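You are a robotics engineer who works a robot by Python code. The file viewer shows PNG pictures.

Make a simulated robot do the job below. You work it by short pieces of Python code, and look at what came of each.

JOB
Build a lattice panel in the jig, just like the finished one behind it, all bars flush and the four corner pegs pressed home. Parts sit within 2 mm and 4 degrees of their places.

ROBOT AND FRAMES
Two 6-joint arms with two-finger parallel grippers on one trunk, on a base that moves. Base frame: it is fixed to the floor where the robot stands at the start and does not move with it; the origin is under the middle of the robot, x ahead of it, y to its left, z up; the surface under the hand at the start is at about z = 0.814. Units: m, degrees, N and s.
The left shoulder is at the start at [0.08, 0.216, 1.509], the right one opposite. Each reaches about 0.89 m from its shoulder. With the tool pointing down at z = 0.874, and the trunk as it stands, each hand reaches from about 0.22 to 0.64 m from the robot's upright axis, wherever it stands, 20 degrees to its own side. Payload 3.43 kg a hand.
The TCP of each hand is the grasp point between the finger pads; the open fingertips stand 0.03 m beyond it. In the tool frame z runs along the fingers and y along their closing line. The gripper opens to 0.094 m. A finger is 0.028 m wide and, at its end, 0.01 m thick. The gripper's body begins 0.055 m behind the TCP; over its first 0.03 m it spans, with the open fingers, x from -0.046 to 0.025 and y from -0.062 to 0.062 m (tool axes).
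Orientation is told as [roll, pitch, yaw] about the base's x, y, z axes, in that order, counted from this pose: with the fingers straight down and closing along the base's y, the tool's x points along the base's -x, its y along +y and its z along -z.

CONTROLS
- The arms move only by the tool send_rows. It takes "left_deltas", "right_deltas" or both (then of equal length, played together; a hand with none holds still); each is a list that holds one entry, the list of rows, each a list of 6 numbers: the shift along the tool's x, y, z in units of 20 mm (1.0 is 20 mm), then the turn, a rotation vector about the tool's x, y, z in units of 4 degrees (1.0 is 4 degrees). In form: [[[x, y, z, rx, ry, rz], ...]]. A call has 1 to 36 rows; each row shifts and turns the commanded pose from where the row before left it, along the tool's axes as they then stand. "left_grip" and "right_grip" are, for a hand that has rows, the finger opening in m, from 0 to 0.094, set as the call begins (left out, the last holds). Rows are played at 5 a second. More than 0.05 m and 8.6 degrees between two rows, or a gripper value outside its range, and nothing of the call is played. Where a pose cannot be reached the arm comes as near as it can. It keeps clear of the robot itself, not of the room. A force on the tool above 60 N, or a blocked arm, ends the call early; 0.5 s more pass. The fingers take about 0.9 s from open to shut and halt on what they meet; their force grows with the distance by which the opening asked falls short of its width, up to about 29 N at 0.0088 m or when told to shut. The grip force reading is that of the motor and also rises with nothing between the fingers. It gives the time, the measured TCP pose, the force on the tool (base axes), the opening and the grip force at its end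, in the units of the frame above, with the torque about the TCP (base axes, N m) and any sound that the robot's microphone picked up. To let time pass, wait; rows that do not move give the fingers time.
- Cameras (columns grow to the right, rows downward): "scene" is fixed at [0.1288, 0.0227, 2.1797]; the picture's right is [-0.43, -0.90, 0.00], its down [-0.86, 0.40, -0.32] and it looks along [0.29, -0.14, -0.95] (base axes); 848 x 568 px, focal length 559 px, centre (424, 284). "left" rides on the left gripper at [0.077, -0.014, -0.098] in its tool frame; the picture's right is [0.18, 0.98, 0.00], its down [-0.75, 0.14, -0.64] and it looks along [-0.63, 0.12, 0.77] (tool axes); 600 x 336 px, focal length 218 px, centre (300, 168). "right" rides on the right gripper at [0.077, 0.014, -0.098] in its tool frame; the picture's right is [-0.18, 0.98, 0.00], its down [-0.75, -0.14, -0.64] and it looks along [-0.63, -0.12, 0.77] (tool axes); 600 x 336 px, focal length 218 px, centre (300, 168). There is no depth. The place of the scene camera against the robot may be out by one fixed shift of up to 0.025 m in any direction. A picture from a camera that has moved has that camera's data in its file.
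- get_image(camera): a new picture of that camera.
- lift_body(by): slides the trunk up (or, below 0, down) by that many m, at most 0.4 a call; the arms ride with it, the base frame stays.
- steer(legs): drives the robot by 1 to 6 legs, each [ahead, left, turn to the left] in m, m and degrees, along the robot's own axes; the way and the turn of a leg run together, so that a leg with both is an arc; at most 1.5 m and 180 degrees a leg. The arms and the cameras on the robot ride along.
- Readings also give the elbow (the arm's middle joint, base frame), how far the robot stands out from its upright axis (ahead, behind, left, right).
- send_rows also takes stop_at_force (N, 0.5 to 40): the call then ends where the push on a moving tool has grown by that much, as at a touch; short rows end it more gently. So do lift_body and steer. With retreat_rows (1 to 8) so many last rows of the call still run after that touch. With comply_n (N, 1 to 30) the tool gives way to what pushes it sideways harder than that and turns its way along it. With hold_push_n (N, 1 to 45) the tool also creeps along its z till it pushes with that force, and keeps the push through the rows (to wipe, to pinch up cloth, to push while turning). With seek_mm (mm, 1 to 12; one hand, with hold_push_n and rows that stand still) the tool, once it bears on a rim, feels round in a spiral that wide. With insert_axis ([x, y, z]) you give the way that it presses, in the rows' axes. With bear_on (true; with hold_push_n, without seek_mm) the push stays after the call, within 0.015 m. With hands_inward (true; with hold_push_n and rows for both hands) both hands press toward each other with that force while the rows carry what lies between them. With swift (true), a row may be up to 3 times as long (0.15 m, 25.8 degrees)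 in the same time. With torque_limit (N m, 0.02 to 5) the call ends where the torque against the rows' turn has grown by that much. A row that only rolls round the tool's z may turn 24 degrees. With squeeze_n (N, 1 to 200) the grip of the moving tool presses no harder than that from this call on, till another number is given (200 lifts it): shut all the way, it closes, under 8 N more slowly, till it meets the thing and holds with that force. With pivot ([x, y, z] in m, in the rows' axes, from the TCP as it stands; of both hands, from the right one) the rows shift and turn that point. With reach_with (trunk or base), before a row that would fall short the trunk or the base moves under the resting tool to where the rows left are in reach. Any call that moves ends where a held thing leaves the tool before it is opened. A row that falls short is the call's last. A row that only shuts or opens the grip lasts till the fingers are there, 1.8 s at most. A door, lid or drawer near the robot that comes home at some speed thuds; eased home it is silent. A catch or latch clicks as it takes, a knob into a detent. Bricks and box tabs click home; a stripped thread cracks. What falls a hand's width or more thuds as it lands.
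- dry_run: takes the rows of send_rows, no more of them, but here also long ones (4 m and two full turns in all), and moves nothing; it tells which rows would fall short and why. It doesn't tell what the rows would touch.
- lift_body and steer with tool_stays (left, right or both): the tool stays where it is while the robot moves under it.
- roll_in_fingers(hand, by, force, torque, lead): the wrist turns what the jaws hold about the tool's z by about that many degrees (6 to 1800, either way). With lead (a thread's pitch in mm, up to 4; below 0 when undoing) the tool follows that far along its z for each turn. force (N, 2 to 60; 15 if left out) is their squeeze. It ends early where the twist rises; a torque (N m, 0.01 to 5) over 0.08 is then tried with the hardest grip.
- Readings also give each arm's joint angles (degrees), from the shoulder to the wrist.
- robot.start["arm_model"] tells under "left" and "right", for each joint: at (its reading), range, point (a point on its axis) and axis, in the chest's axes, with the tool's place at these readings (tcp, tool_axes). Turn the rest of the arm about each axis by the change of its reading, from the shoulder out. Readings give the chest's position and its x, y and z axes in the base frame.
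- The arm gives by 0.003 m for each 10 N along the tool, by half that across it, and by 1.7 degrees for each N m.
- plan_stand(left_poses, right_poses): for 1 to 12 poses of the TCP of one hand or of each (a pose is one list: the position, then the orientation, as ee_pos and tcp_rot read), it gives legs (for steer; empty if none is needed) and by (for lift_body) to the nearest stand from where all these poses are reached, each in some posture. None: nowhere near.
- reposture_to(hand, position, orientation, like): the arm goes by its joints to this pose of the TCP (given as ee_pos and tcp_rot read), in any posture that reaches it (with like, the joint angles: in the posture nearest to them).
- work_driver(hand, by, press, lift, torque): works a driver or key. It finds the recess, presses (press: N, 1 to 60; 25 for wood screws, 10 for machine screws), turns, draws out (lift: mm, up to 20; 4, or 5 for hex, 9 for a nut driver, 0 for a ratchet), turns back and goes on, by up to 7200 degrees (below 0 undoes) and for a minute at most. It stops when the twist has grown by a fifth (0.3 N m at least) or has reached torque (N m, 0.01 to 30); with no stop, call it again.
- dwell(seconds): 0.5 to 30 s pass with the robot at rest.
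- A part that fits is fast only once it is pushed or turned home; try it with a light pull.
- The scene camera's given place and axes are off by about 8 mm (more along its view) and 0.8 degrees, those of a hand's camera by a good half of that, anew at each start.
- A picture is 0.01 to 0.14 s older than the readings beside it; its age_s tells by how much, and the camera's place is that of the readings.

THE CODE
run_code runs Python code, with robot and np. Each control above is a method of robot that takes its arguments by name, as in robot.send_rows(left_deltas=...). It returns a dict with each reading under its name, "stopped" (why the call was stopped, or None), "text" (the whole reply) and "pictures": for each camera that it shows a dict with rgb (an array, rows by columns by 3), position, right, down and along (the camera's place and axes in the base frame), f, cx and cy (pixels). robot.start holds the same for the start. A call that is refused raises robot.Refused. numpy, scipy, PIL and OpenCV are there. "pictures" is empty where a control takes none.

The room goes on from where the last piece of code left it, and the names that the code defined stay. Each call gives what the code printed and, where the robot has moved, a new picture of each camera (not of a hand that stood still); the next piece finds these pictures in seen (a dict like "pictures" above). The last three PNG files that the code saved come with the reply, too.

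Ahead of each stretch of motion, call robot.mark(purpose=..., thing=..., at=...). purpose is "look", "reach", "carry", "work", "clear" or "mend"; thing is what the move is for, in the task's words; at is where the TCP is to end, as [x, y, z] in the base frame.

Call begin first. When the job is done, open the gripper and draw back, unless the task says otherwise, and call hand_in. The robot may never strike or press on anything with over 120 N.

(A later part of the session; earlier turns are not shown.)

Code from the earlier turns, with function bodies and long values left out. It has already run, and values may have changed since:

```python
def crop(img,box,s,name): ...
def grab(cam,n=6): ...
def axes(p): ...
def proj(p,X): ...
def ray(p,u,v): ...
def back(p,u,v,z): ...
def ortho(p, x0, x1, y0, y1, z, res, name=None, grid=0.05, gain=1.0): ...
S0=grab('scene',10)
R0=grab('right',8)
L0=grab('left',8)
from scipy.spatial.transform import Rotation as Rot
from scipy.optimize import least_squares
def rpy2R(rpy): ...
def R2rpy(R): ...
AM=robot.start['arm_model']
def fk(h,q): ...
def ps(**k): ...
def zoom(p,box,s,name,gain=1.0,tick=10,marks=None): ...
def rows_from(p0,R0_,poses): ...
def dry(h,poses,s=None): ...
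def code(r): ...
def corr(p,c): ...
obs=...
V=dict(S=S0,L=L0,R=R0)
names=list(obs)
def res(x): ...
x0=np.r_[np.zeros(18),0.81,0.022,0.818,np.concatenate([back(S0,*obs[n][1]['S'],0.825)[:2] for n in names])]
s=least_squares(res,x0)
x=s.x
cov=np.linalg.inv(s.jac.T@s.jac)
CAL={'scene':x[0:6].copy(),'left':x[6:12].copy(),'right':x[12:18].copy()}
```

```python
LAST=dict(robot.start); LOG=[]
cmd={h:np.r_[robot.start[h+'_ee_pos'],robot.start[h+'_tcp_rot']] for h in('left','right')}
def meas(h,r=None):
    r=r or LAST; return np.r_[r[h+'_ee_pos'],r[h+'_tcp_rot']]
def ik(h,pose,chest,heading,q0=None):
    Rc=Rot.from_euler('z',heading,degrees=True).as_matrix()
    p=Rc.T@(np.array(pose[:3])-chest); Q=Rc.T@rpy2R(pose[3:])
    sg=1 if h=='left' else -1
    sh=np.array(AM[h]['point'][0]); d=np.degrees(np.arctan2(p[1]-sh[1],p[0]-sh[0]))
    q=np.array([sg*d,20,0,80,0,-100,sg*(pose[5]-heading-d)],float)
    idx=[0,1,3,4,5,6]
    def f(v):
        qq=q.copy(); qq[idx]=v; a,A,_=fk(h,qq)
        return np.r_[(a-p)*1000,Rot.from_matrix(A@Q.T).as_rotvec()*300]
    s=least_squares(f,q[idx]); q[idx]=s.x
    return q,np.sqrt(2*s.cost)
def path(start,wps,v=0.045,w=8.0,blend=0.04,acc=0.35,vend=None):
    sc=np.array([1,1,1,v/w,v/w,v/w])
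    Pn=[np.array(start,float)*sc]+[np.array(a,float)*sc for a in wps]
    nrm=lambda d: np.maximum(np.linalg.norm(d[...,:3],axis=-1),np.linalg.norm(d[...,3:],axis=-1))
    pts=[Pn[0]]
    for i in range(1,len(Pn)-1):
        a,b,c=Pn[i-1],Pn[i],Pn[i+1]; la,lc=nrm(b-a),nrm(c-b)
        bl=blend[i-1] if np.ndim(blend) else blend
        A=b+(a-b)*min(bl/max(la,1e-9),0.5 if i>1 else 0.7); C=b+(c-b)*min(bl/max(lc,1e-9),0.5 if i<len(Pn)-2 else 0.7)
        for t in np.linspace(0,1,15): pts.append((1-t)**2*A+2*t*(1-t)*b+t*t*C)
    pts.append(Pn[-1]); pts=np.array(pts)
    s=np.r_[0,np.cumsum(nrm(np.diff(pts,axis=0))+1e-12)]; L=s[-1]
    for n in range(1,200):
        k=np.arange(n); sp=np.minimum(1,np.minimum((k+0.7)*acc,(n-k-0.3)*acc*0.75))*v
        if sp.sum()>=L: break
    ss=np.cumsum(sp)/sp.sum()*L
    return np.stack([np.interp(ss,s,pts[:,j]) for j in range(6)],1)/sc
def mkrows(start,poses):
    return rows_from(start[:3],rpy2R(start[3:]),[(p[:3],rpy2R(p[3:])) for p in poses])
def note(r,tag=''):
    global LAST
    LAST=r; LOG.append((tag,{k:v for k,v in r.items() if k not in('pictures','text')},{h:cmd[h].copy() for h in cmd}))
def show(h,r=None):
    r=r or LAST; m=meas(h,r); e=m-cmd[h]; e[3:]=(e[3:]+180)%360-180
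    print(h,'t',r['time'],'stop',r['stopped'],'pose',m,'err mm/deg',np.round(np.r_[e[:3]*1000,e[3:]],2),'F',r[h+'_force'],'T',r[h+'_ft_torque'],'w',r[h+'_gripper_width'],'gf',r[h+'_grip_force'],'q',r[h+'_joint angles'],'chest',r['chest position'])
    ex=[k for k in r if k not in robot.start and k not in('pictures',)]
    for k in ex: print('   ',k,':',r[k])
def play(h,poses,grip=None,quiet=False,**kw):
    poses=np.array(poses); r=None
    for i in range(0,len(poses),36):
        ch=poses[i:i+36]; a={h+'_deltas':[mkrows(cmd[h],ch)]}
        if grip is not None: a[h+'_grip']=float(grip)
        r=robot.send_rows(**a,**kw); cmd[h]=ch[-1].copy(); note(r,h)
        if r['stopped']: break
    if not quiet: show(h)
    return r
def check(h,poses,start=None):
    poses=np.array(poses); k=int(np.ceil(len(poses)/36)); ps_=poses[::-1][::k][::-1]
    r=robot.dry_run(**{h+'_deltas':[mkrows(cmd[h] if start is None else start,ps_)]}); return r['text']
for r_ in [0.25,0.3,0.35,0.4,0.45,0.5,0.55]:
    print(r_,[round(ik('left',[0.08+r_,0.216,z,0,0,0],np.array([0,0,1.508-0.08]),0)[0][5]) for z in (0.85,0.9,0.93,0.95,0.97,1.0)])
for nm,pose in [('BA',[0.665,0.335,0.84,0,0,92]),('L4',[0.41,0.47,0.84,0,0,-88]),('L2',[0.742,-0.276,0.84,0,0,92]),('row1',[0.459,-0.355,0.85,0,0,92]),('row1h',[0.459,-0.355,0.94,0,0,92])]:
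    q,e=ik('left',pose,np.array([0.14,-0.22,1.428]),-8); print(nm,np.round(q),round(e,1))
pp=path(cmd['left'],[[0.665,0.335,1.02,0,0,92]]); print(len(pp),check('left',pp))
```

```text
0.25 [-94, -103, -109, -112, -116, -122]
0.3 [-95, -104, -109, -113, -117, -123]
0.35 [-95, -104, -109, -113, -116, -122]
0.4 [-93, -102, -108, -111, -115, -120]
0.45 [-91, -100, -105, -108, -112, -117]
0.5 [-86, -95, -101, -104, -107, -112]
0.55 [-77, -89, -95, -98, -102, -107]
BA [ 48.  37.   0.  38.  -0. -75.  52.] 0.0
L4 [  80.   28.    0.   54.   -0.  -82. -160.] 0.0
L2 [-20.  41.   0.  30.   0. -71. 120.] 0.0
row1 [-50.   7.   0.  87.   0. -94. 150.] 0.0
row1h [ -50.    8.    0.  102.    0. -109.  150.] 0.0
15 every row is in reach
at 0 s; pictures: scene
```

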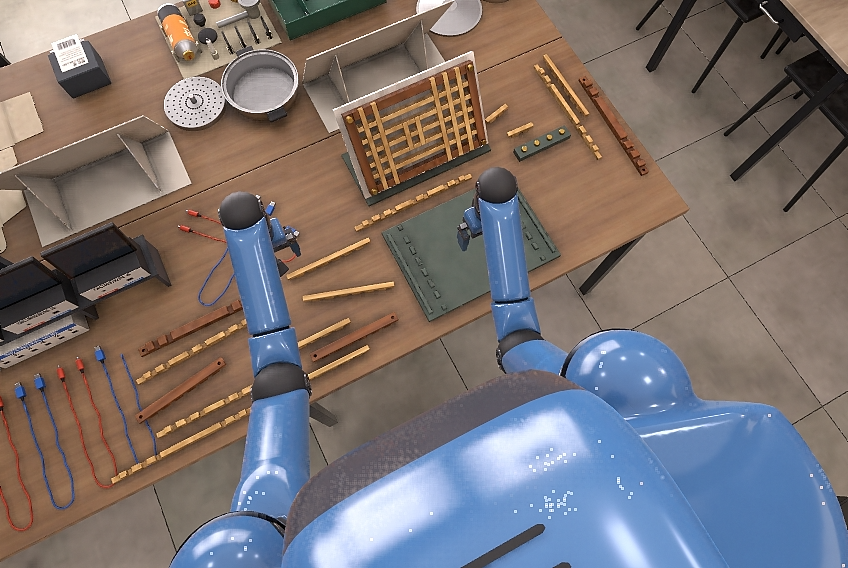

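```python
VIEWS=[]
def snap(cam,tag,n=5):
    p=grab(cam,n); p['cam']=cam; p['tag']=tag; p['st']={k:v for k,v in LAST.items() if k not in('pictures','text')}; p['id']=len(VIEWS); VIEWS.append(p); return p
for cam,p in (('scene',S0),('left',L0),('right',R0)):
    p['cam']=cam; p['tag']='start'; p['st']={k:v for k,v in robot.start.items() if k not in('pictures','text')}; p['id']=len(VIEWS); VIEWS.append(p)
robot.mark(purpose='reach',thing='dark long frame bar (left)',at=[0.665,0.335,0.84])
r=play('left',pp,grip=0.046)
print(r['text'])
L1=snap('left','overBA_hi'); S1=snap('scene','overBA_hi')
def mount(p):
    h=p['cam']; m=meas(h,p['st']); R=rpy2R(m[3:]); return R.T@(np.array(p['position'])-m[:3]), (axes(p)@R)
for p in (L0,L1,R0): print(*mount(p))
```

```text
left t 3.5 stop None pose [ 0.6637  0.3361  1.0198 -0.1     0.2    92.1   ] err mm/deg [-1.3  1.1 -0.2 -0.1  0.2  0.1] F [0.1, 0.3, -0.1] T [0.03, 0.0, -0.01] w 0.0457 gf 0.0 q [11.7, 44.4, 0.0, 43.1, 0.2, -87.4, 80.4] chest [0.0005, 0.0004, 1.5082]
    left joints allow a turn about the tool's z of : [250.0, -90.0]
time: 3.5
left_ee_pos: [0.6637, 0.3361, 1.0198]
left_tcp_rot: [-0.1, 0.2, 92.1]
left_force: [0.1, 0.3, -0.1]
left_ft_torque: [0.03, 0.0, -0.01]
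left_gripper_width: 0.0457
left_grip_force: 0.0
left_joint angles: [11.7, 44.4, 0.0, 43.1, 0.2, -87.4, 80.4]
left_elbow: [0.3523, 0.2715, 1.2725]
right_ee_pos: [0.4992, -0.3352, 1.0587]
right_tcp_rot: [0.1, 0.0, 0.0]
right_force: [0.4, -0.3, 0.4]
right_ft_torque: [0.0, -0.03, 0.04]
right_gripper_width: 0.0941
right_grip_force: 0.1
right_joint angles: [15.9, 15.2, 0.0, 98.8, 0.0, -114.0, -15.9]
right_elbow: [0.2051, -0.2494, 1.1679]
left joints allow a turn about the tool's z of: [250.0, -90.0]
trunk travel left (down, up): [-0.84, 0.0]
robot x, y, heading: [0.0032, 0.0015, 0.1]
stands out: [0.713, 0.332, 0.383, 0.397]
chest position: [0.0005, 0.0004, 1.5082]
chest axes: [[1.0, 0.0, -0.0003], [0.0, 1.0, -0.0001], [0.0003, 0.0001, 1.0]]
[ 0.0757 -0.0141 -0.098 ] [[ 0.1857  0.9826 -0.0033]
 [-0.7536  0.1402 -0.6422]
 [-0.6305  0.1217  0.7666]]
[ 0.0771 -0.0153 -0.0962] [[ 0.1836  0.983  -0.0009]
 [-0.7527  0.14   -0.6433]
 [-0.6322  0.1188  0.7656]]
[ 0.0764  0.0154 -0.0988] [[-0.1839  0.9829  0.0018]
 [-0.7544 -0.14   -0.6413]
 [-0.6301 -0.1193  0.7673]]
at 3 s; pictures: scene, left
```

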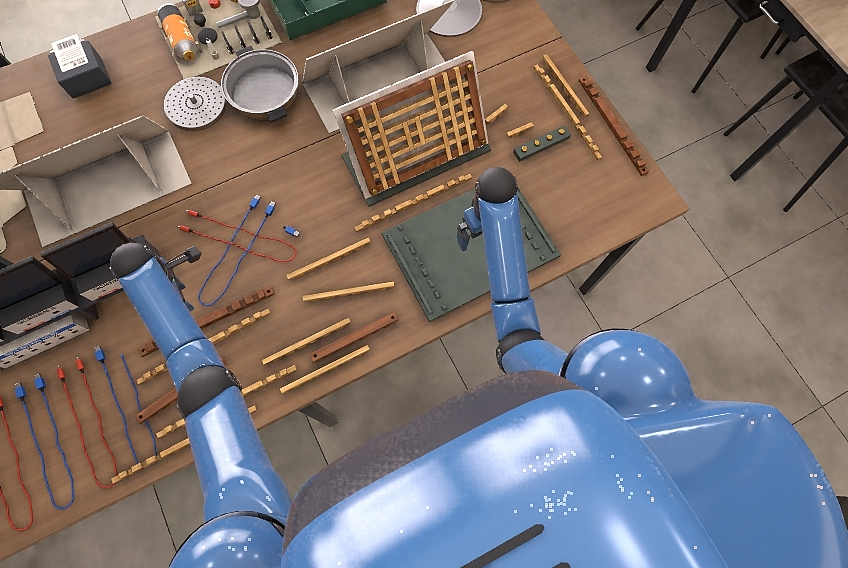

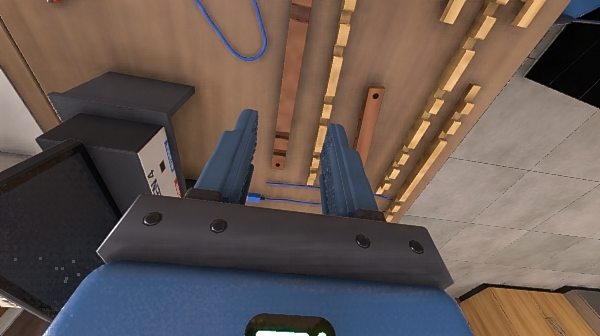

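```python
R1=snap('right','start2')
print(R1['position'],R1['right'],R1['down'],R0['position'],R0['right'],R0['down'])
r=robot.steer(legs=[[0.148,-0.215,-8]],tool_stays='left'); note(r,'steer'); print(r['text'])
if not r['stopped']:
    La=snap('left','overBA_hi2'); Ra=snap('right','stand1_hi'); Sa=snap('scene','stand1_hi')
    print(Sa['position'],Sa['along'])
    r=robot.lift_body(by=-0.08); note(r,'lift'); print(r['text'])
    Lb=snap('left','overBA_mid'); Rb=snap('right','stand1'); Sb=snap('scene','stand1')
    for p in (La,Lb,Ra,Rb): print(*mount(p))
```

```text
[ 0.4229 -0.32    1.1575] [ 0.1839  0.983  -0.0002] [ 0.7546 -0.1411  0.6409] [ 0.4226 -0.3201  1.1578] [ 0.1839  0.983  -0.0001] [ 0.7544 -0.1411  0.6411]
time: 8.9
left_ee_pos: [0.6667, 0.3412, 1.0191]
left_tcp_rot: [-0.1, 0.0, 92.0]
left_force: [0.4, 0.4, 0.7]
left_ft_torque: [0.01, 0.0, 0.01]
left_gripper_width: 0.0457
left_grip_force: 0.1
left_joint angles: [48.2, 34.0, 0.0, 61.8, 0.0, -95.9, 51.9]
left_elbow: [0.4202, 0.1358, 1.2298]
right_ee_pos: [0.5807, -0.6196, 1.0592]
right_tcp_rot: [0.0, 0.0, -8.1]
right_force: [-0.8, -0.3, 0.3]
right_ft_torque: [-0.03, -0.03, 0.01]
right_gripper_width: 0.0941
right_grip_force: 0.1
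right_joint angles: [15.9, 15.2, 0.0, 98.9, 0.0, -114.1, -15.9]
right_elbow: [0.3025, -0.4937, 1.1688]
trunk travel left (down, up): [-0.84, 0.0]
robot x, y, heading: [0.1336, -0.2187, -8.2]
stands out: [0.548, 0.407, 0.681, 0.397]
chest position: [0.134, -0.2175, 1.5089]
chest axes: [[0.9901, -0.1406, -0.0003], [0.1406, 0.9901, 0.0005], [0.0003, -0.0005, 1.0]]
[0.1288 0.0227 2.1797] [ 0.2933 -0.1381 -0.946 ]
time: 10.5
left_ee_pos: [0.667, 0.3403, 0.9393]
left_tcp_rot: [0.0, 0.0, 92.0]
left_force: [-0.5, 0.5, 0.6]
left_ft_torque: [-0.03, 0.01, -0.01]
left_gripper_width: 0.0457
left_grip_force: 0.1
left_joint angles: [48.2, 34.0, 0.0, 61.7, 0.0, -95.7, 52.0]
left_elbow: [0.4235, 0.1341, 1.1509]
right_ee_pos: [0.5814, -0.6183, 0.9794]
right_tcp_rot: [0.0, 0.0, -8.1]
right_force: [-0.8, -0.1, 0.0]
right_ft_torque: [-0.02, 0.01, 0.02]
right_gripper_width: 0.0941
right_grip_force: 0.1
right_joint angles: [15.9, 15.1, 0.0, 98.8, 0.0, -113.9, -15.9]
right_elbow: [0.3005, -0.4942, 1.0918]
trunk travel left (down, up): [-0.76, 0.08]
robot x, y, heading: [0.1335, -0.2185, -8.2]
stands out: [0.547, 0.407, 0.681, 0.397]
chest position: [0.1338, -0.2175, 1.4287]
chest axes: [[0.9901, -0.1406, -0.0002], [0.1406, 0.9901, -0.0001], [0.0002, 0.0001, 1.0]]
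[ 0.0774 -0.0164 -0.0984] [[ 0.1846  0.9828 -0.0026]
 [-0.7545  0.14   -0.6412]
 [-0.6299  0.1203  0.7673]]
[ 0.0763 -0.0142 -0.0987] [[ 0.1855  0.9827 -0.0012]
 [-0.7536  0.1414 -0.642 ]
 [-0.6307  0.12    0.7667]]
[ 0.076   0.0143 -0.0977] [[-0.184   0.9829 -0.0018]
 [-0.7528 -0.1421 -0.6427]
 [-0.632  -0.1169  0.7661]]
[ 0.0769  0.0142 -0.0996] [[-0.1852  0.9827  0.0004]
 [-0.7532 -0.1416 -0.6424]
 [-0.6312 -0.1193  0.7664]]
at 10 s; pictures: scene, right, left
```

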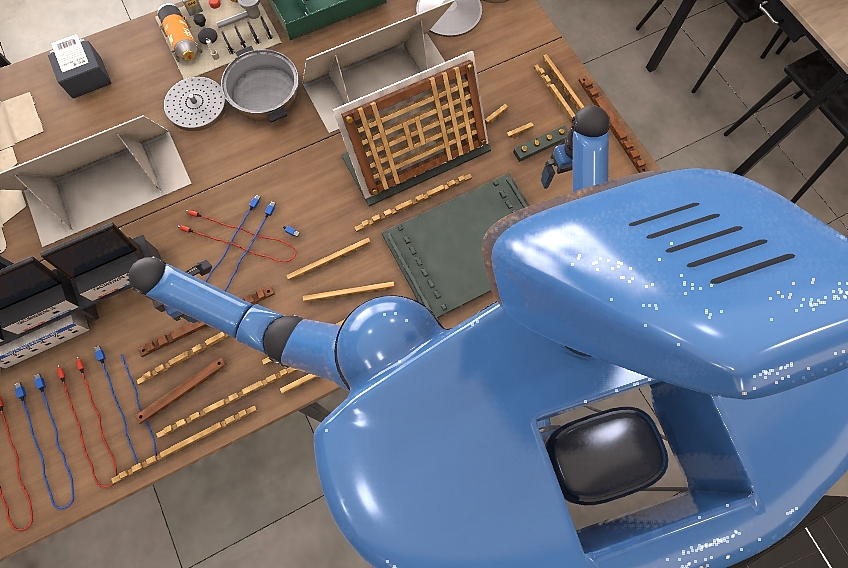

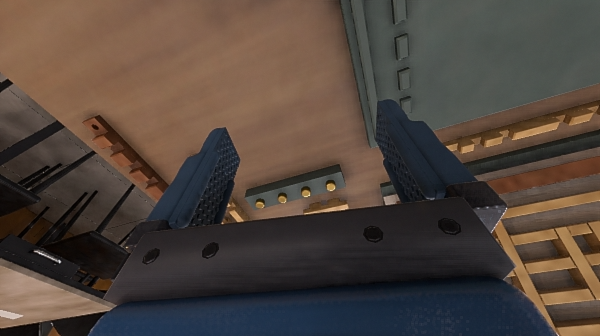

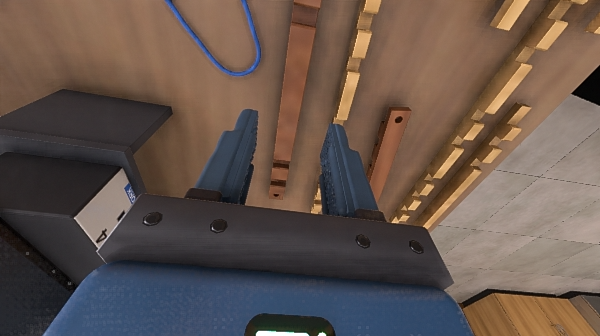

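```python
def fkw(h,st):
    a,A,_=fk(h,st[h+'_joint angles']); C=np.array(st['chest axes']).T
    return np.r_[C@a+st['chest position'],R2rpy(C@A)]
def mnom(h):
    sg=1 if h=='left' else -1
    a=np.radians(10.6); t=np.radians(39.9)
    rt=np.array([sg*np.sin(a),np.cos(a),0]); f=np.array([-np.cos(a),sg*np.sin(a),0]); z=np.array([0,0,1.])
    al=f*np.sin(t)+z*np.cos(t); dn=f*np.cos(t)-z*np.sin(t)
    return np.array([0.0766,-sg*0.0145,-0.0983]),np.array([rt,dn,al])
def campose(p):
    t,M=mnom(p['cam']); R=axes(p).T@M
    return np.r_[np.array(p['position'])-R@t,R2rpy(R)]
for p in VIEWS:
    if p['cam']!='scene':
        print(p['id'],p['cam'],p['tag']); print('  tcp',meas(p['cam'],p['st'])); print('  cam',campose(p)); print('  fk ',fkw(p['cam'],p['st']))
zoom(Lb,(260,0,430,140),8,'a.png',1.25)
zoom(Lb,(380,0,600,200),6,'b.png',1.15)
zoom(Rb,(230,0,470,220),5.5,'c.png',1.5)
```

```text
1 left start
  tcp [ 0.6282  0.1112  1.1001 -0.1     0.      0.    ]
  cam [ 0.6291  0.1121  1.0998  0.0977 -0.0166  0.1002]
  fk  [ 0.628   0.1113  1.0993  0.0057 -0.      0.0015]
2 right start
  tcp [ 0.499  -0.3353  1.059   0.1     0.      0.    ]
  cam [ 0.4992 -0.3346  1.0595 -0.0008  0.029   0.0021]
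  fk  [ 0.4992 -0.3348  1.0592 -0.      0.0057  0.0043]
3 left overBA_hi
  tcp [ 0.6637  0.3361  1.0198 -0.1     0.2    92.1   ]
  cam [ 0.6644  0.3358  1.0179 -0.0239  0.0765 92.0782]
  fk  [ 0.6638  0.3362  1.0194 -0.1295  0.1864 92.1102]
5 right start2
  tcp [ 0.4992 -0.3352  1.0587  0.1     0.      0.    ]
  cam [ 0.4994 -0.3345  1.0591 -0.0043  0.0455  0.0004]
  fk  [ 0.4993 -0.3346  1.0587 -0.0115  0.0057  0.0043]
6 left overBA_hi2
  tcp [ 0.6667  0.3412  1.0191 -0.1     0.     92.    ]
  cam [ 0.6683  0.3404  1.0192  0.0411  0.0424 92.0362]
  fk  [ 0.6657  0.3412  1.0198  0.0811  0.0364 92.0192]
7 right stand1_hi
  tcp [ 0.5807 -0.6196  1.0592  0.      0.     -8.1   ]
  cam [ 0.5815 -0.6197  1.0587  0.083  -0.1093 -8.1031]
  fk  [ 0.5806 -0.619   1.0598  0.0216  0.0077 -8.078 ]
9 left overBA_mid
  tcp [ 0.667   0.3403  0.9393  0.      0.     92.    ]
  cam [ 0.6665  0.3406  0.9398  0.0741 -0.0265 92.0875]
  fk  [ 0.6658  0.3411  0.9387  0.0004  0.0094 92.1192]
10 right stand1
  tcp [ 0.5814 -0.6183  0.9794  0.      0.     -8.1   ]
  cam [ 0.5812 -0.6187  0.9808 -0.0363 -0.0621 -8.1701]
  fk  [ 0.5802 -0.6192  0.9785 -0.0122 -0.0005 -8.078 ]
at 10 s; pictures: a.png, b.png, c.png
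```

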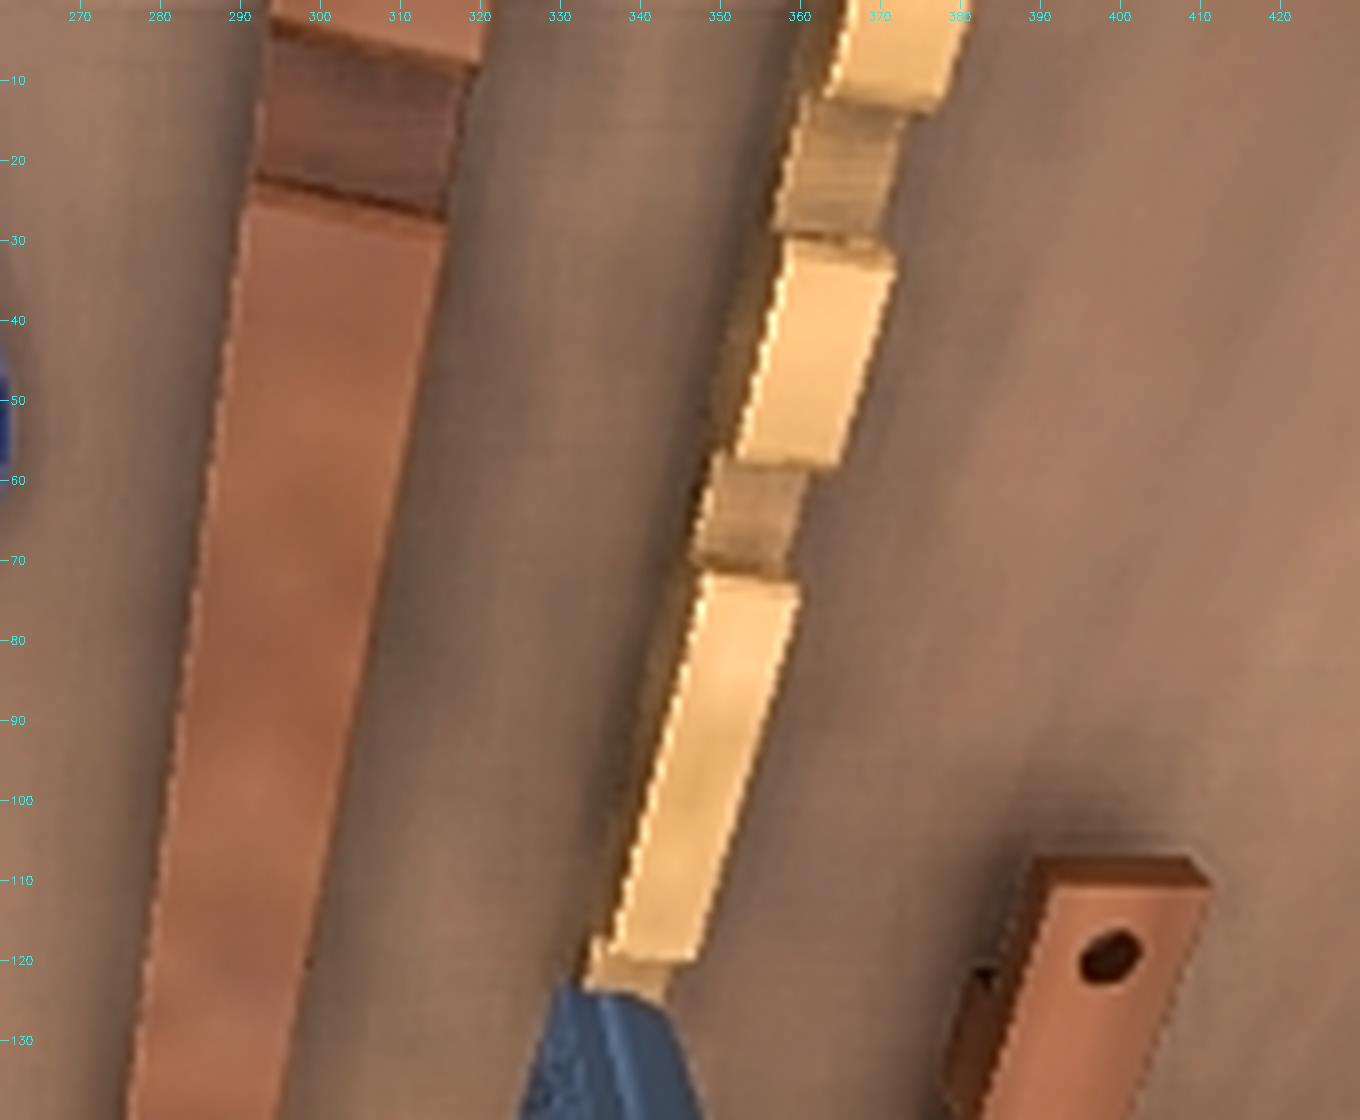

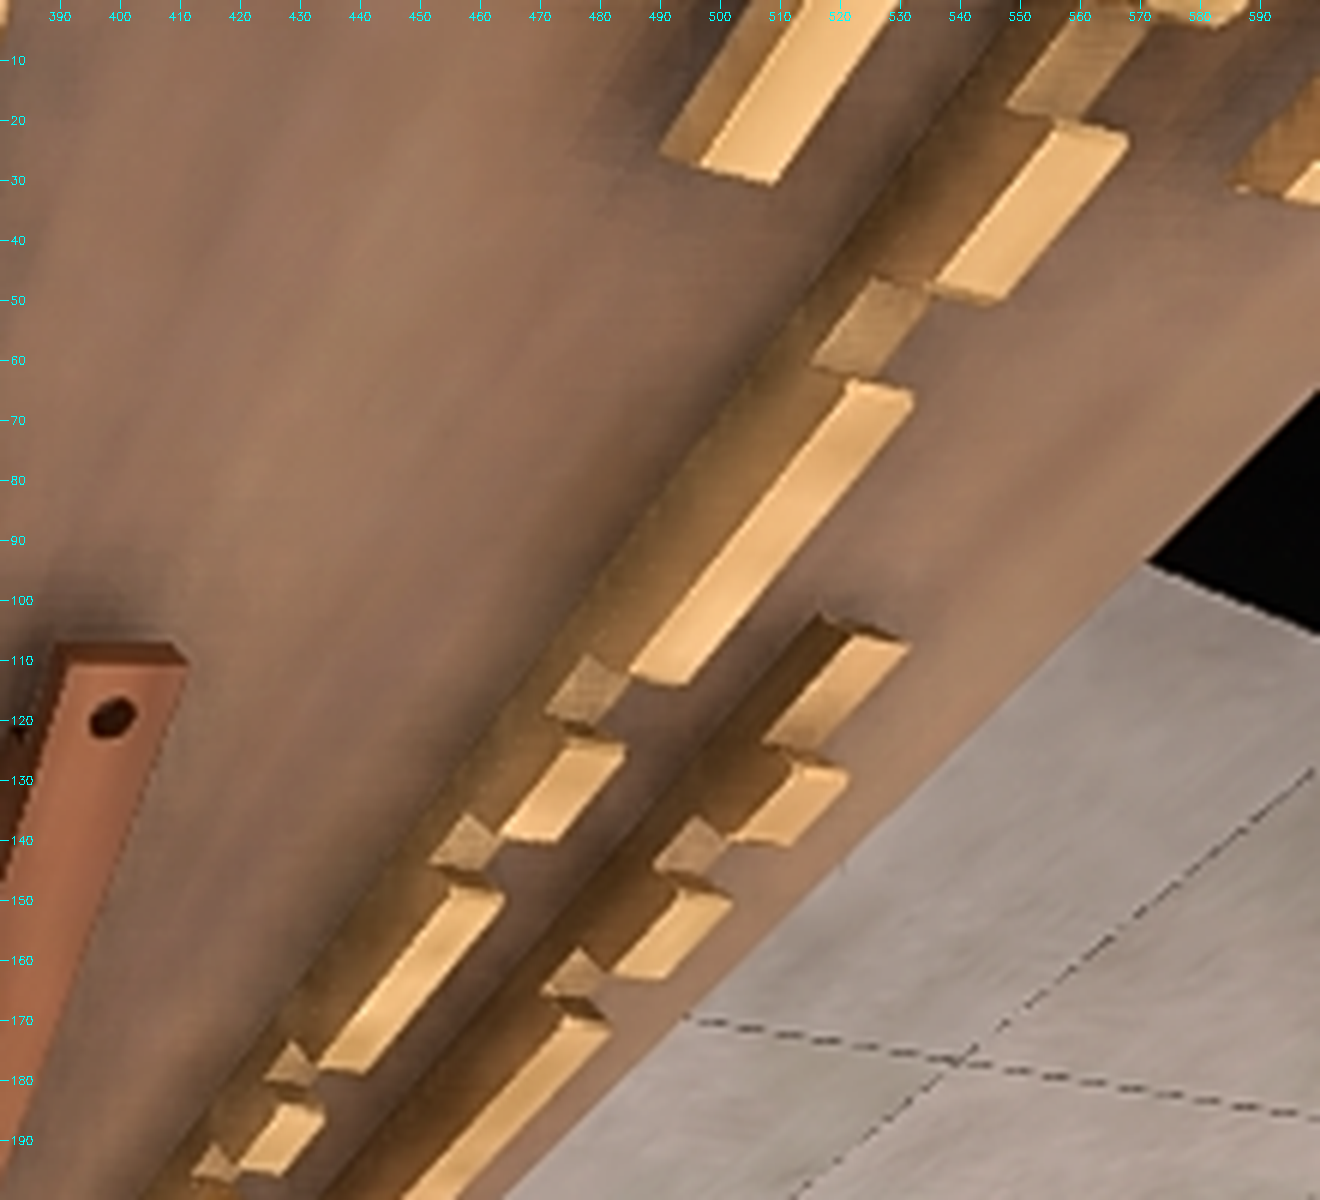

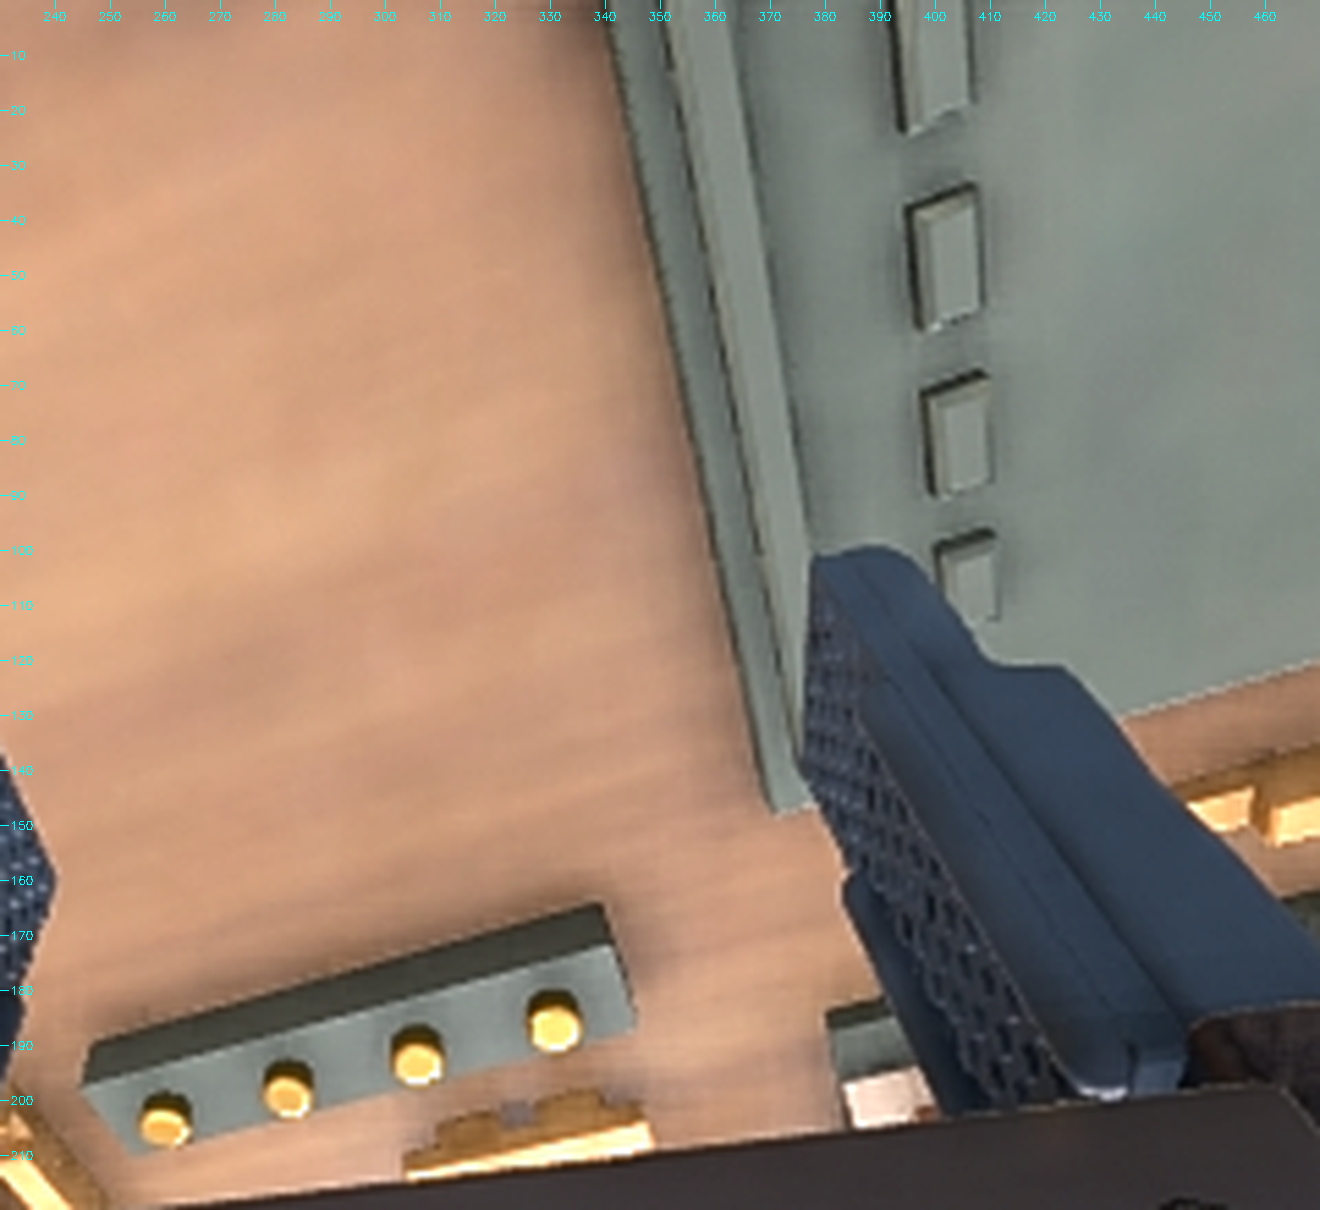

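```python
src=r'''
import numpy as np, cv2
from scipy.spatial.transform import Rotation as Rot
from scipy.ndimage import map_coordinates
PR={}   # name -> [value, prior, sigma]
def addp(n,v,s): PR[n]=[float(v),float(v),float(s)]
def val(): return {k:v[0] for k,v in PR.items()}
INST={}
def addinst(n,typ,x,y,yaw,base='zt',sxy=0.02,sz=0.00005,sp=0.02,dz=0,syaw=5,sr=0.02):
    INST[n]=dict(type=typ,base=base)
    for k,v,s in (('x',x,sxy),('y',y,sxy),('z',dz,sz),('yaw',yaw,syaw),('pit',0,sp),('rol',0,sr)): addp(n+'.'+k,v,s)
def Rzyx(y,p,r):
    y,p,r=np.radians([y,p,r]); cy,sy,cp,sp,cr,sr=np.cos(y),np.sin(y),np.cos(p),np.sin(p),np.cos(r),np.sin(r)
    return np.array([[cy*cp,cy*sp*sr-sy*cr,cy*sp*cr+sy*sr],[sy*cp,sy*sp*sr+cy*cr,sy*sp*cr-cy*sr],[-sp,cp*sr,cp*cr]])
def ipose(n,D,view=None):
    I=INST[n]; R=Rzyx(D[n+'.yaw'],D[n+'.pit'],D[n+'.rol']); t=np.array([D[n+'.x'],D[n+'.y'],D[n+'.z']])
    if I['base']=='tool':   # frame: tool with z flipped up (rpy frame), origin TCP
        T,Q=toolpose(view,D); return T+Q@t,Q@R
    t[2]+=D[I['base']]; return t,R
def notches(typ,D):
    n=[D['n1'],D['n2']]+([D['n3'],D['n4']] if typ=='LM' else [])+[D['n5'],D['n6'],D['n7']]
    return sorted(n)
def circle(cx,cy,z,r,E,K,kind,N=12):
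    for i in range(N):
        a=2*np.pi*(i+.5)/N; c=np.array([cx+r*np.cos(a),cy+r*np.sin(a),z]); d=np.array([-np.sin(a),np.cos(a),0])*r*0.1
        E.append([c-d,c+d]); K.append(kind)
def geom(typ,D):
    # edges (CCW round upward faces), kinds, boxes
    E=[];K=[];B=[]; H=D['H']
    def rect(a,b,v,z,kinds):
        c=[(a,-v,z),(b,-v,z),(b,v,z),(a,v,z)]
        for i in range(4):
            if kinds[i]: E.append([c[i],c[(i+1)%4]]); K.append(kinds[i])
    if typ in('LB','LM','LP'):
        v=(D['W'] if typ=='LB' else D['w'])/2; L=D['Lb']/2; g=D['nw']/2; ch=D['ch']
        cuts=[-L+D['lap']]+[a for n in notches(typ,D) for a in(n-g,n+g)]+[L-D['lap']]
        B.append([-L,L,-v,v,0,H/2])
        for a,b in zip(cuts[::2],cuts[1::2]):
            rect(a+ch,b-ch,v,H,'scsc'); B.append([a+ch,b-ch,-v,v,0,H]); B.append([a,b,-v,v,0,H-0.002])
        for a,b in zip(cuts[1:-1:2],cuts[2::2]): rect(a,b,v,H/2,['f',0,'f',0])
        rect(-L,cuts[0],v,H/2,['s',0,'s','e']); rect(cuts[-1],L,v,H/2,['s','e','s',0])
        if typ=='LB':
            for s in(-1,1): circle(s*(L-D['W']/2),0,H/2,D['rh'],E,K,'h')
    elif typ in('CB','CL','SH'):
        v=(D['W'] if typ=='CB' else D['w'])/2; L=(D['Ls'] if typ=='SH' else D['Lc'])/2
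        rect(-L,L,v,H,'sese'); B.append([-L,L,-v,v,H/2,H]); e=D['w'] if typ=='SH' else D['W']; B.append([-L+e,L-e,-v,v,0,H])
        if typ=='CB':
            for s in(-1,1): circle(s*(L-D['W']/2),0,H,D['rh'],E,K,'h')
    elif typ=='PEG':
        circle(0,0,D['ph'],D['pr'],E,K,'p'); r=D['pr']*.65; B.append([-r,r,-r,r,0,D['ph']])
    elif typ=='JIG':  # u along robot x, v along y ; z=0 plate top
        a,b=D['Jx']/2,D['Jy']/2
        rect(-a,a,b,0,'jjjj'); B.append([-a,a,-b,b,-0.01,0])
        def walls(x0,x1,y0,y1,h):
            c=[(x0,y0,h/2),(x1,y0,h/2),(x1,y1,h/2),(x0,y1,h/2)]
            for i in range(4): E.append([c[i],c[(i+1)%4]]); K.append('d')
            B.append([x0,x1,y0,y1,0,h])
        p=D['p']; g=D['jg']/2; F=D['Lc']/2-D['W']/2; G=g+(D['W']-D['w'])/2
        T=[(-F-G-D['jt'],-F-G),(-F+G,-2*p-g),(-2*p+g,-p-g),(-p+g,-g),(g,p-g),(p+g,2*p-g),(2*p+g,F-G),(F+G,F+G+D['jt'])]
        for s in(-1,1):
            for x0,x1 in T: walls(x0,x1,s*D['jc']-D['jw']/2,s*D['jc']+D['jw']/2,D['jh'])
            y=sorted([s*D['si'],s*D['so']]); walls(-D['sl']/2,D['sl']/2,y[0],y[1],D['sh'])
    return np.array(E,float),np.array(K),np.array(B,float)
R0T=np.diag([-1.,1.,-1.])
def toolpose(v,D):
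    i='v%d.'%v['id']; m=v['tool']
    T=m[:3]+np.array([D[i+'x'],D[i+'y'],D[i+'z']])
    Q=Rot.from_rotvec(np.radians([D[i+'a'],D[i+'b'],D[i+'c']])).as_matrix()@Rzyx(m[5],m[4],m[3])
    return T,Q
def campar(v,D):
    c=v['cam']; dt=np.array([D[c+'.'+k] for k in'xyz']); dR=Rot.from_rotvec(np.radians([D[c+'.'+k] for k in'abc'])).as_matrix()
    if c=='scene': return np.array(v['position'])+dt, dR@v['A0']
    T,Q=toolpose(v,D); R=Q@R0T; t,M=v['mnom']
    return T+R@(t+dt), dR@M@R.T
def pj(v,o,A,X):
    c=(X-o)@A.T; z=np.maximum(c[...,2],1e-3)
    return np.stack([v['cx']+v['f']*c[...,0]/z,v['cy']+v['f']*c[...,1]/z],-1),c[...,2]
def occluded(o,X,scene):
    occ=np.zeros(len(X),bool)
    for t,R,B in scene:
        oo=(o-t)@R; d=(X-t)@R-oo; d[np.abs(d)<1e-9]=1e-9
        lo=B[:,0::2]+8e-5; hi=B[:,1::2]-8e-5
        t0=(lo[None]-oo)/d[:,None]; t1=(hi[None]-oo)/d[:,None]
        tn=np.minimum(t0,t1).max(-1); tf=np.maximum(t0,t1).min(-1)
        occ|=((tn<tf)&(tn<1)&(tf>0)).any(1)
    return occ
def mkmask(v):
    im=cv2.GaussianBlur(v['f32'],(0,0),0.8); R,G,B=im[...,0],im[...,1],im[...,2]
    m=((B>R*1.22+2)&(B>G*1.06)).astype(np.uint8)
    if v['cam']=='left': cv2.fillPoly(m,[np.array([(78,232),(98,196),(120,172),(250,183),(330,205),(440,210),(460,290),(480,336),(30,336),(95,262)])],1)
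    if v['cam']=='right': cv2.fillPoly(m,[np.array([(522,232),(502,196),(480,172),(350,183),(270,205),(160,210),(120,235),(100,300),(80,336),(570,336),(515,262)])],1)
    for poly in v.get('hide',[]): cv2.fillPoly(m,[np.array(poly)],1)
    return cv2.dilate(m,np.ones((5,5),np.uint8))>0
def samples(v,D,rng,only=None):
    o,A=campar(v,D); sc=[];G={}
    for n in v['inst']:
        t,R=ipose(n,D,v); E,K,B=geom(INST[n]['type'],D); sc.append((t,R,B)); G[n]=(t,R,E,K)
    img=v['f32']; Hh,Ww=img.shape[:2]; out={}
    if 'mask' not in v: v['mask']=mkmask(v)
    for n,(t,R,E,K) in G.items():
        if only and n not in only: continue
        if n in v.get('skip',()): continue
        Ew=E@R.T+t; uv,z=pj(v,o,A,Ew); ln=np.linalg.norm(uv[:,1]-uv[:,0],axis=1)
        ei=[];tt=[]
        for i in range(len(E)):
            if z[i].max()<0.03: continue
            if K[i] in'hp': ei.append(i);tt.append(.5);continue
            if ln[i]<3.5: continue
            if K[i]=='d':
                d=Ew[i,1]-Ew[i,0]; nn=np.array([d[1],-d[0],0]); nn/=np.linalg.norm(nn); w=o-Ew[i].mean(0)
                if nn@w/np.linalg.norm(w)<0.15: continue
            k=int(np.clip((ln[i]-2)/5,1,40)); m=min(.5,2.5/ln[i])
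            for s in (np.linspace(m,1-m,k) if k>1 else [.5]): ei.append(i);tt.append(s)
        if not ei: continue
        ei=np.array(ei);tt=np.array(tt); X=Ew[ei,0]*(1-tt[:,None])+Ew[ei,1]*tt[:,None]
        dd=Ew[ei,1]-Ew[ei,0]; dd/=np.linalg.norm(dd,axis=1)[:,None]
        p,z=pj(v,o,A,X); p2,_=pj(v,o,A,X+dd*1e-4); T=p2-p; T/=np.linalg.norm(T,axis=1)[:,None]+1e-12
        outw=np.cross(dd,R[:,2]); p3,_=pj(v,o,A,X+outw*1e-4); N=np.stack([-T[:,1],T[:,0]],1); N*=np.sign(((p3-p)*N).sum(1))[:,None]
        ok=(z>0.03)&(p[:,0]>3)&(p[:,0]<Ww-3)&(p[:,1]>3)&(p[:,1]<Hh-3)
        ok[ok]&=~v['mask'][p[ok,1].astype(int),p[ok,0].astype(int)]
        if ok.any(): ok[ok]&=~occluded(o,X[ok],sc)
        if not ok.any(): continue
        ei,tt,X,p,T,N,outw=ei[ok],tt[ok],X[ok],p[ok],T[ok],N[ok],outw[ok]; k=K[ei]
        s=np.arange(-rng-3,rng+3.01,0.25); ta=np.where(np.isin(k,['h','p']),0.3,1.0)[:,None]*np.array([-1.2,-.4,.4,1.2])
        Q=p[:,None,None]+N[:,None,None]*s[None,:,None,None]+T[:,None,None]*ta[:,None,:,None]-0.5
        if 'lum' not in v: v['lum']=img@np.array([.5,.4,.1])
        pr=map_coordinates(v['lum'],[Q[...,1],Q[...,0]],order=1,mode='nearest').mean(2)
        g=np.zeros_like(pr); g[:,3:-3]=(pr[:,:-6]-pr[:,6:])/1.5   # bright inside -> positive
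        light=INST[n]['type'] in('LM','LP','CL','SH','PEG')
        facing=((o-X)*outw).sum(1)/np.linalg.norm(o-X,axis=1)
        sc_=g.copy()
        sc_[k=='h']*=-1
        if not light:
            j=np.isin(k,['s','e','c','f','j'])&(facing<0.08); sc_[j]=np.abs(g[j])
        j=k=='j'
        if j.any():
            if 'chr' not in v: v['chr']=300*(img[...,1]-img[...,0])/(img[...,1]+img[...,0]+5)
            pc=map_coordinates(v['chr'],[Q[j][...,1],Q[j][...,0]],order=1,mode='nearest').mean(2); gc=np.zeros_like(pc); gc[:,3:-3]=(pc[:,:-6]-pc[:,6:])/1.5
            sc_[j]=np.where((facing[j]<0)[:,None],gc,g[j])
        j=k=='d'
        if j.any():
            q=pr[j]; b=np.zeros_like(q); b[:,10:-10]=np.minimum(q[:,:-20],q[:,20:])-(q[:,8:-12]+q[:,10:-10]+q[:,12:-8])/3; sc_[j]=b
        win=np.exp(-0.5*(s/(rng*0.9))**2)*(np.abs(s)<=rng); im_=np.argmax(sc_*win,1); ar=np.arange(len(p))
        for _ in range(3):
            im_=np.clip(im_,4,len(s)-5); im_=im_+(sc_[ar,im_+1]>sc_[ar,im_])-1*(sc_[ar,im_-1]>sc_[ar,im_])
        im_=np.clip(im_,4,len(s)-5); pk=sc_[ar,im_]
        idx=im_[:,None]+np.arange(-4,5); ww=np.maximum(sc_[ar[:,None],idx]-0.55*pk[:,None],0)+1e-9
        off=(ww*s[idx]).sum(1)/ww.sum(1)
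        thr=np.where(k=='d',9,np.where(k=='f',8,13 if light else 7))
        good=(pk>thr)&(np.abs(off)<rng)
        if light: good&=pr[ar,np.maximum(im_-5,0)]>95
        sig=np.select([k=='c',k=='f',k=='d',k=='j'],[0.6,0.5,0.4,0.4],0.3)*(1 if light or INST[n]['type']=='JIG' else 1.3)*(1.4 if v['cam']=='scene' else 1)
        cnt=np.bincount(ei,minlength=len(E))[ei]; sig=sig*np.sqrt(np.maximum(1,cnt/6))
        if good.any(): out[n]=dict(ei=ei[good],tt=tt[good],m=(p+N*off[:,None])[good],N=N[good],sig=sig[good],k=k[good],bias=np.isin(k,['s','e','c','f'])[good]*(1.0 if light else 0.0))
    return out
def vres(v,S,D,Gc,only=None):
    o,A=campar(v,D); r={}
    for n,s in S.items():
        if only and n!=only: continue
        typ=INST[n]['type']
        if typ not in Gc: Gc[typ]=geom(typ,D)[0]
        E=Gc[typ]; t,R=ipose(n,D,v); X=(E[s['ei'],0]*(1-s['tt'][:,None])+E[s['ei'],1]*s['tt'][:,None])@R.T+t
        r[n]=(((pj(v,o,A,X)[0]-s['m'])*s['N']).sum(1)+s['bias']*D[v['cam']+'.bias'])/s['sig']
    return r
EXTRA=[]
def fit(views,free,rngs=(4,2.5,1.5,1.5),only=None,verbose=True):
    free=[f for f in dict.fromkeys(free)]; ix={f:i for i,f in enumerate(free)}; nf=len(free)
    for rng in rngs:
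        D=val(); SS=[samples(v,D,rng,only) for v in views]
        for it in range(2):
            D=val(); Hs=np.zeros((nf,nf)); g=np.zeros(nf); G0={}; Gd={}; stat=[]
            for v,S in zip(views,SS):
                if not S: stat.append((0,0)); continue
                r0=vres(v,S,D,G0); sl={};a=0
                for n in r0: sl[n]=slice(a,a+len(r0[n])); a+=len(r0[n])
                r=np.concatenate(list(r0.values())); cols=[];J=[]
                for f in free:
                    pre=f.rsplit('.',1)[0] if '.' in f else None
                    if pre is not None and not(pre in S or pre==v['cam'] or pre=='v%d'%v['id']): continue
                    h=1e-3 if f.split('.')[-1] in('a','b','c','yaw','pit','rol','bias') and pre else 1e-5
                    D[f]+=h; r1=vres(v,S,D,G0 if pre else Gd.setdefault(f,{}),pre if pre in S else None); D[f]-=h
                    c=np.zeros(len(r))
                    for n in r1: c[sl[n]]=(r1[n]-r0[n])/h
                    cols.append(ix[f]); J.append(c)
                stat.append((len(r),float(np.median(np.abs(r)))))
                if not cols: continue
                J=np.array(J).T; w=1/(1+(r/max(1.5,rng*0.9))**2)
                Hs[np.ix_(cols,cols)]+=J.T@(J*w[:,None]); g[cols]+=J.T@(w*r)
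            for fn in EXTRA:
                r=np.atleast_1d(fn(D)); J=np.zeros((len(r),nf))
                for f in free:
                    if f in fn.uses: D[f]+=1e-5; J[:,ix[f]]=(np.atleast_1d(fn(D))-r)/1e-5; D[f]-=1e-5
                Hs+=J.T@J; g+=J.T@r
            for f,i in ix.items(): Hs[i,i]+=1/PR[f][2]**2; g[i]+=(PR[f][0]-PR[f][1])/PR[f][2]**2
            dx=-np.linalg.solve(Hs,g)
            for f,i in ix.items(): PR[f][0]+=dx[i]
    sd=dict(zip(free,np.sqrt(np.diag(np.linalg.inv(Hs)))))
    for v,S in zip(views,SS): v['S']=S
    if verbose: print('fit',[(v['id'],s[0],round(s[1],2)) for v,s in zip(views,stat)])
    return sd
def overlay(v,name,box=None,s=3,gain=1.2,pts=True):
    from PIL import Image
    D=val(); o,A=campar(v,D); box=box or (0,0,v['rgb'].shape[1],v['rgb'].shape[0])
    im=Image.fromarray(np.clip(v['f32']*gain,0,255).astype(np.uint8)).crop(box); im=np.array(im.resize((int(im.width*s),int(im.height*s)),Image.BICUBIC))
    sc=[];G=[]
    for n in v['inst']:
        t,R=ipose(n,D,v); E,K,B=geom(INST[n]['type'],D); sc.append((t,R,B)); G.append((E@R.T+t,K))
    for Ew,K in G:
        X=np.concatenate([np.linspace(a,b,int(np.linalg.norm(a-b)/0.001)+2) for a,b in Ew])
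        p,z=pj(v,o,A,X); ok=(z>0.03)&(p[:,0]>box[0])&(p[:,0]<box[2]-.5)&(p[:,1]>box[1])&(p[:,1]<box[3]-.5)
        if ok.any(): ok[ok]&=~occluded(o,X[ok],sc)
        for q in ((p[ok]-box[:2])*s).astype(int): im[q[1]:q[1]+1+(s>4),q[0]:q[0]+1+(s>4)]=(0,255,255)
    if pts:
        for n,S in v.get('S',{}).items():
            for q in ((S['m']-box[:2])*s).astype(int): cv2.circle(im,(int(q[0]),int(q[1])),1,(255,0,0),-1)
    if name: Image.fromarray(im).save(name)
    return im
'''
open('fitlib.py','w').write(src); exec(src)
for n,v,s in [('zt',0.803,0.004),('zj',0.814,0.003),('H',0.022,0.004),('w',0.012,0.001),('W',0.020,0.002),('Lb',0.351,0.005),('Lc',0.233,0.005),('Ls',0.081,0.003),('nw',0.013,0.0003),('ch',0.001,0.001),('lap',0.0205,0.002),('rh',0.0035,0.001),
  ('n1',0.131,0.005),('n2',0.0965,0.005),('n3',0.033,0.005),('n4',-0.001,0.005),('n5',-0.062,0.005),('n6',-0.0965,0.005),('n7',-0.131,0.005),('p',0.0345,0.002),
  ('Jx',0.274,0.005),('Jy',0.391,0.005),('jg',0.013,0.002),('jt',0.011,0.003),('jc',0.148,0.003),('jw',0.011,0.003),('jh',0.004,0.002),('si',0.177,0.003),('so',0.185,0.003),('sl',0.24,0.01),('sh',0.004,0.002),('ph',0.012,0.004),('pr',0.006,0.002)]: addp(n,v,s)
for c in('scene','left','right'):
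    for k in'xyz': addp(c+'.'+k,0,0.018 if c=='scene' else 0.003)
    for k in'abc': addp(c+'.'+k,0,0.6 if c=='scene' else 0.3)
    addp(c+'.bias',0,0.3)
dS=axes(S0).T@CAL['scene'][:3]
for k,v in zip('xyzabc',np.r_[dS,np.degrees(CAL['scene'][3:])]): PR['scene.'+k][0]=v
def wrap(a): return (a+180)%360-180
def fuse(h,st,p=None):
    a=meas(h,st); b=fkw(h,st); b[5]=a[5]+wrap(b[5]-a[5])
    if p is None: return 0.45*a+0.55*b
    c=campose(p); c[5]=a[5]+wrap(c[5]-a[5]); return 0.33*a+0.42*b+0.25*c
def reg(p,inst):
    p['inst']=list(inst); p['A0']=axes(p)
    if p['cam']!='scene':
        p['mnom']=mnom(p['cam']); p['tool']=fuse(p['cam'],p['st'],p)
        for k in'xyz': addp('v%d.%s'%(p['id'],k),0,0.00035)
        for k in'abc': addp('v%d.%s'%(p['id'],k),0,0.045)
ortho(corr(Sb,CAL['scene']),0.35,0.8,-0.2,0.7,0.826,0.0006,'a.png')
ortho(corr(S1,CAL['scene']),0.35,0.8,-0.2,0.7,0.826,0.0006,'b.png')
```

```text
at 10 s; pictures: a.png, b.png
```

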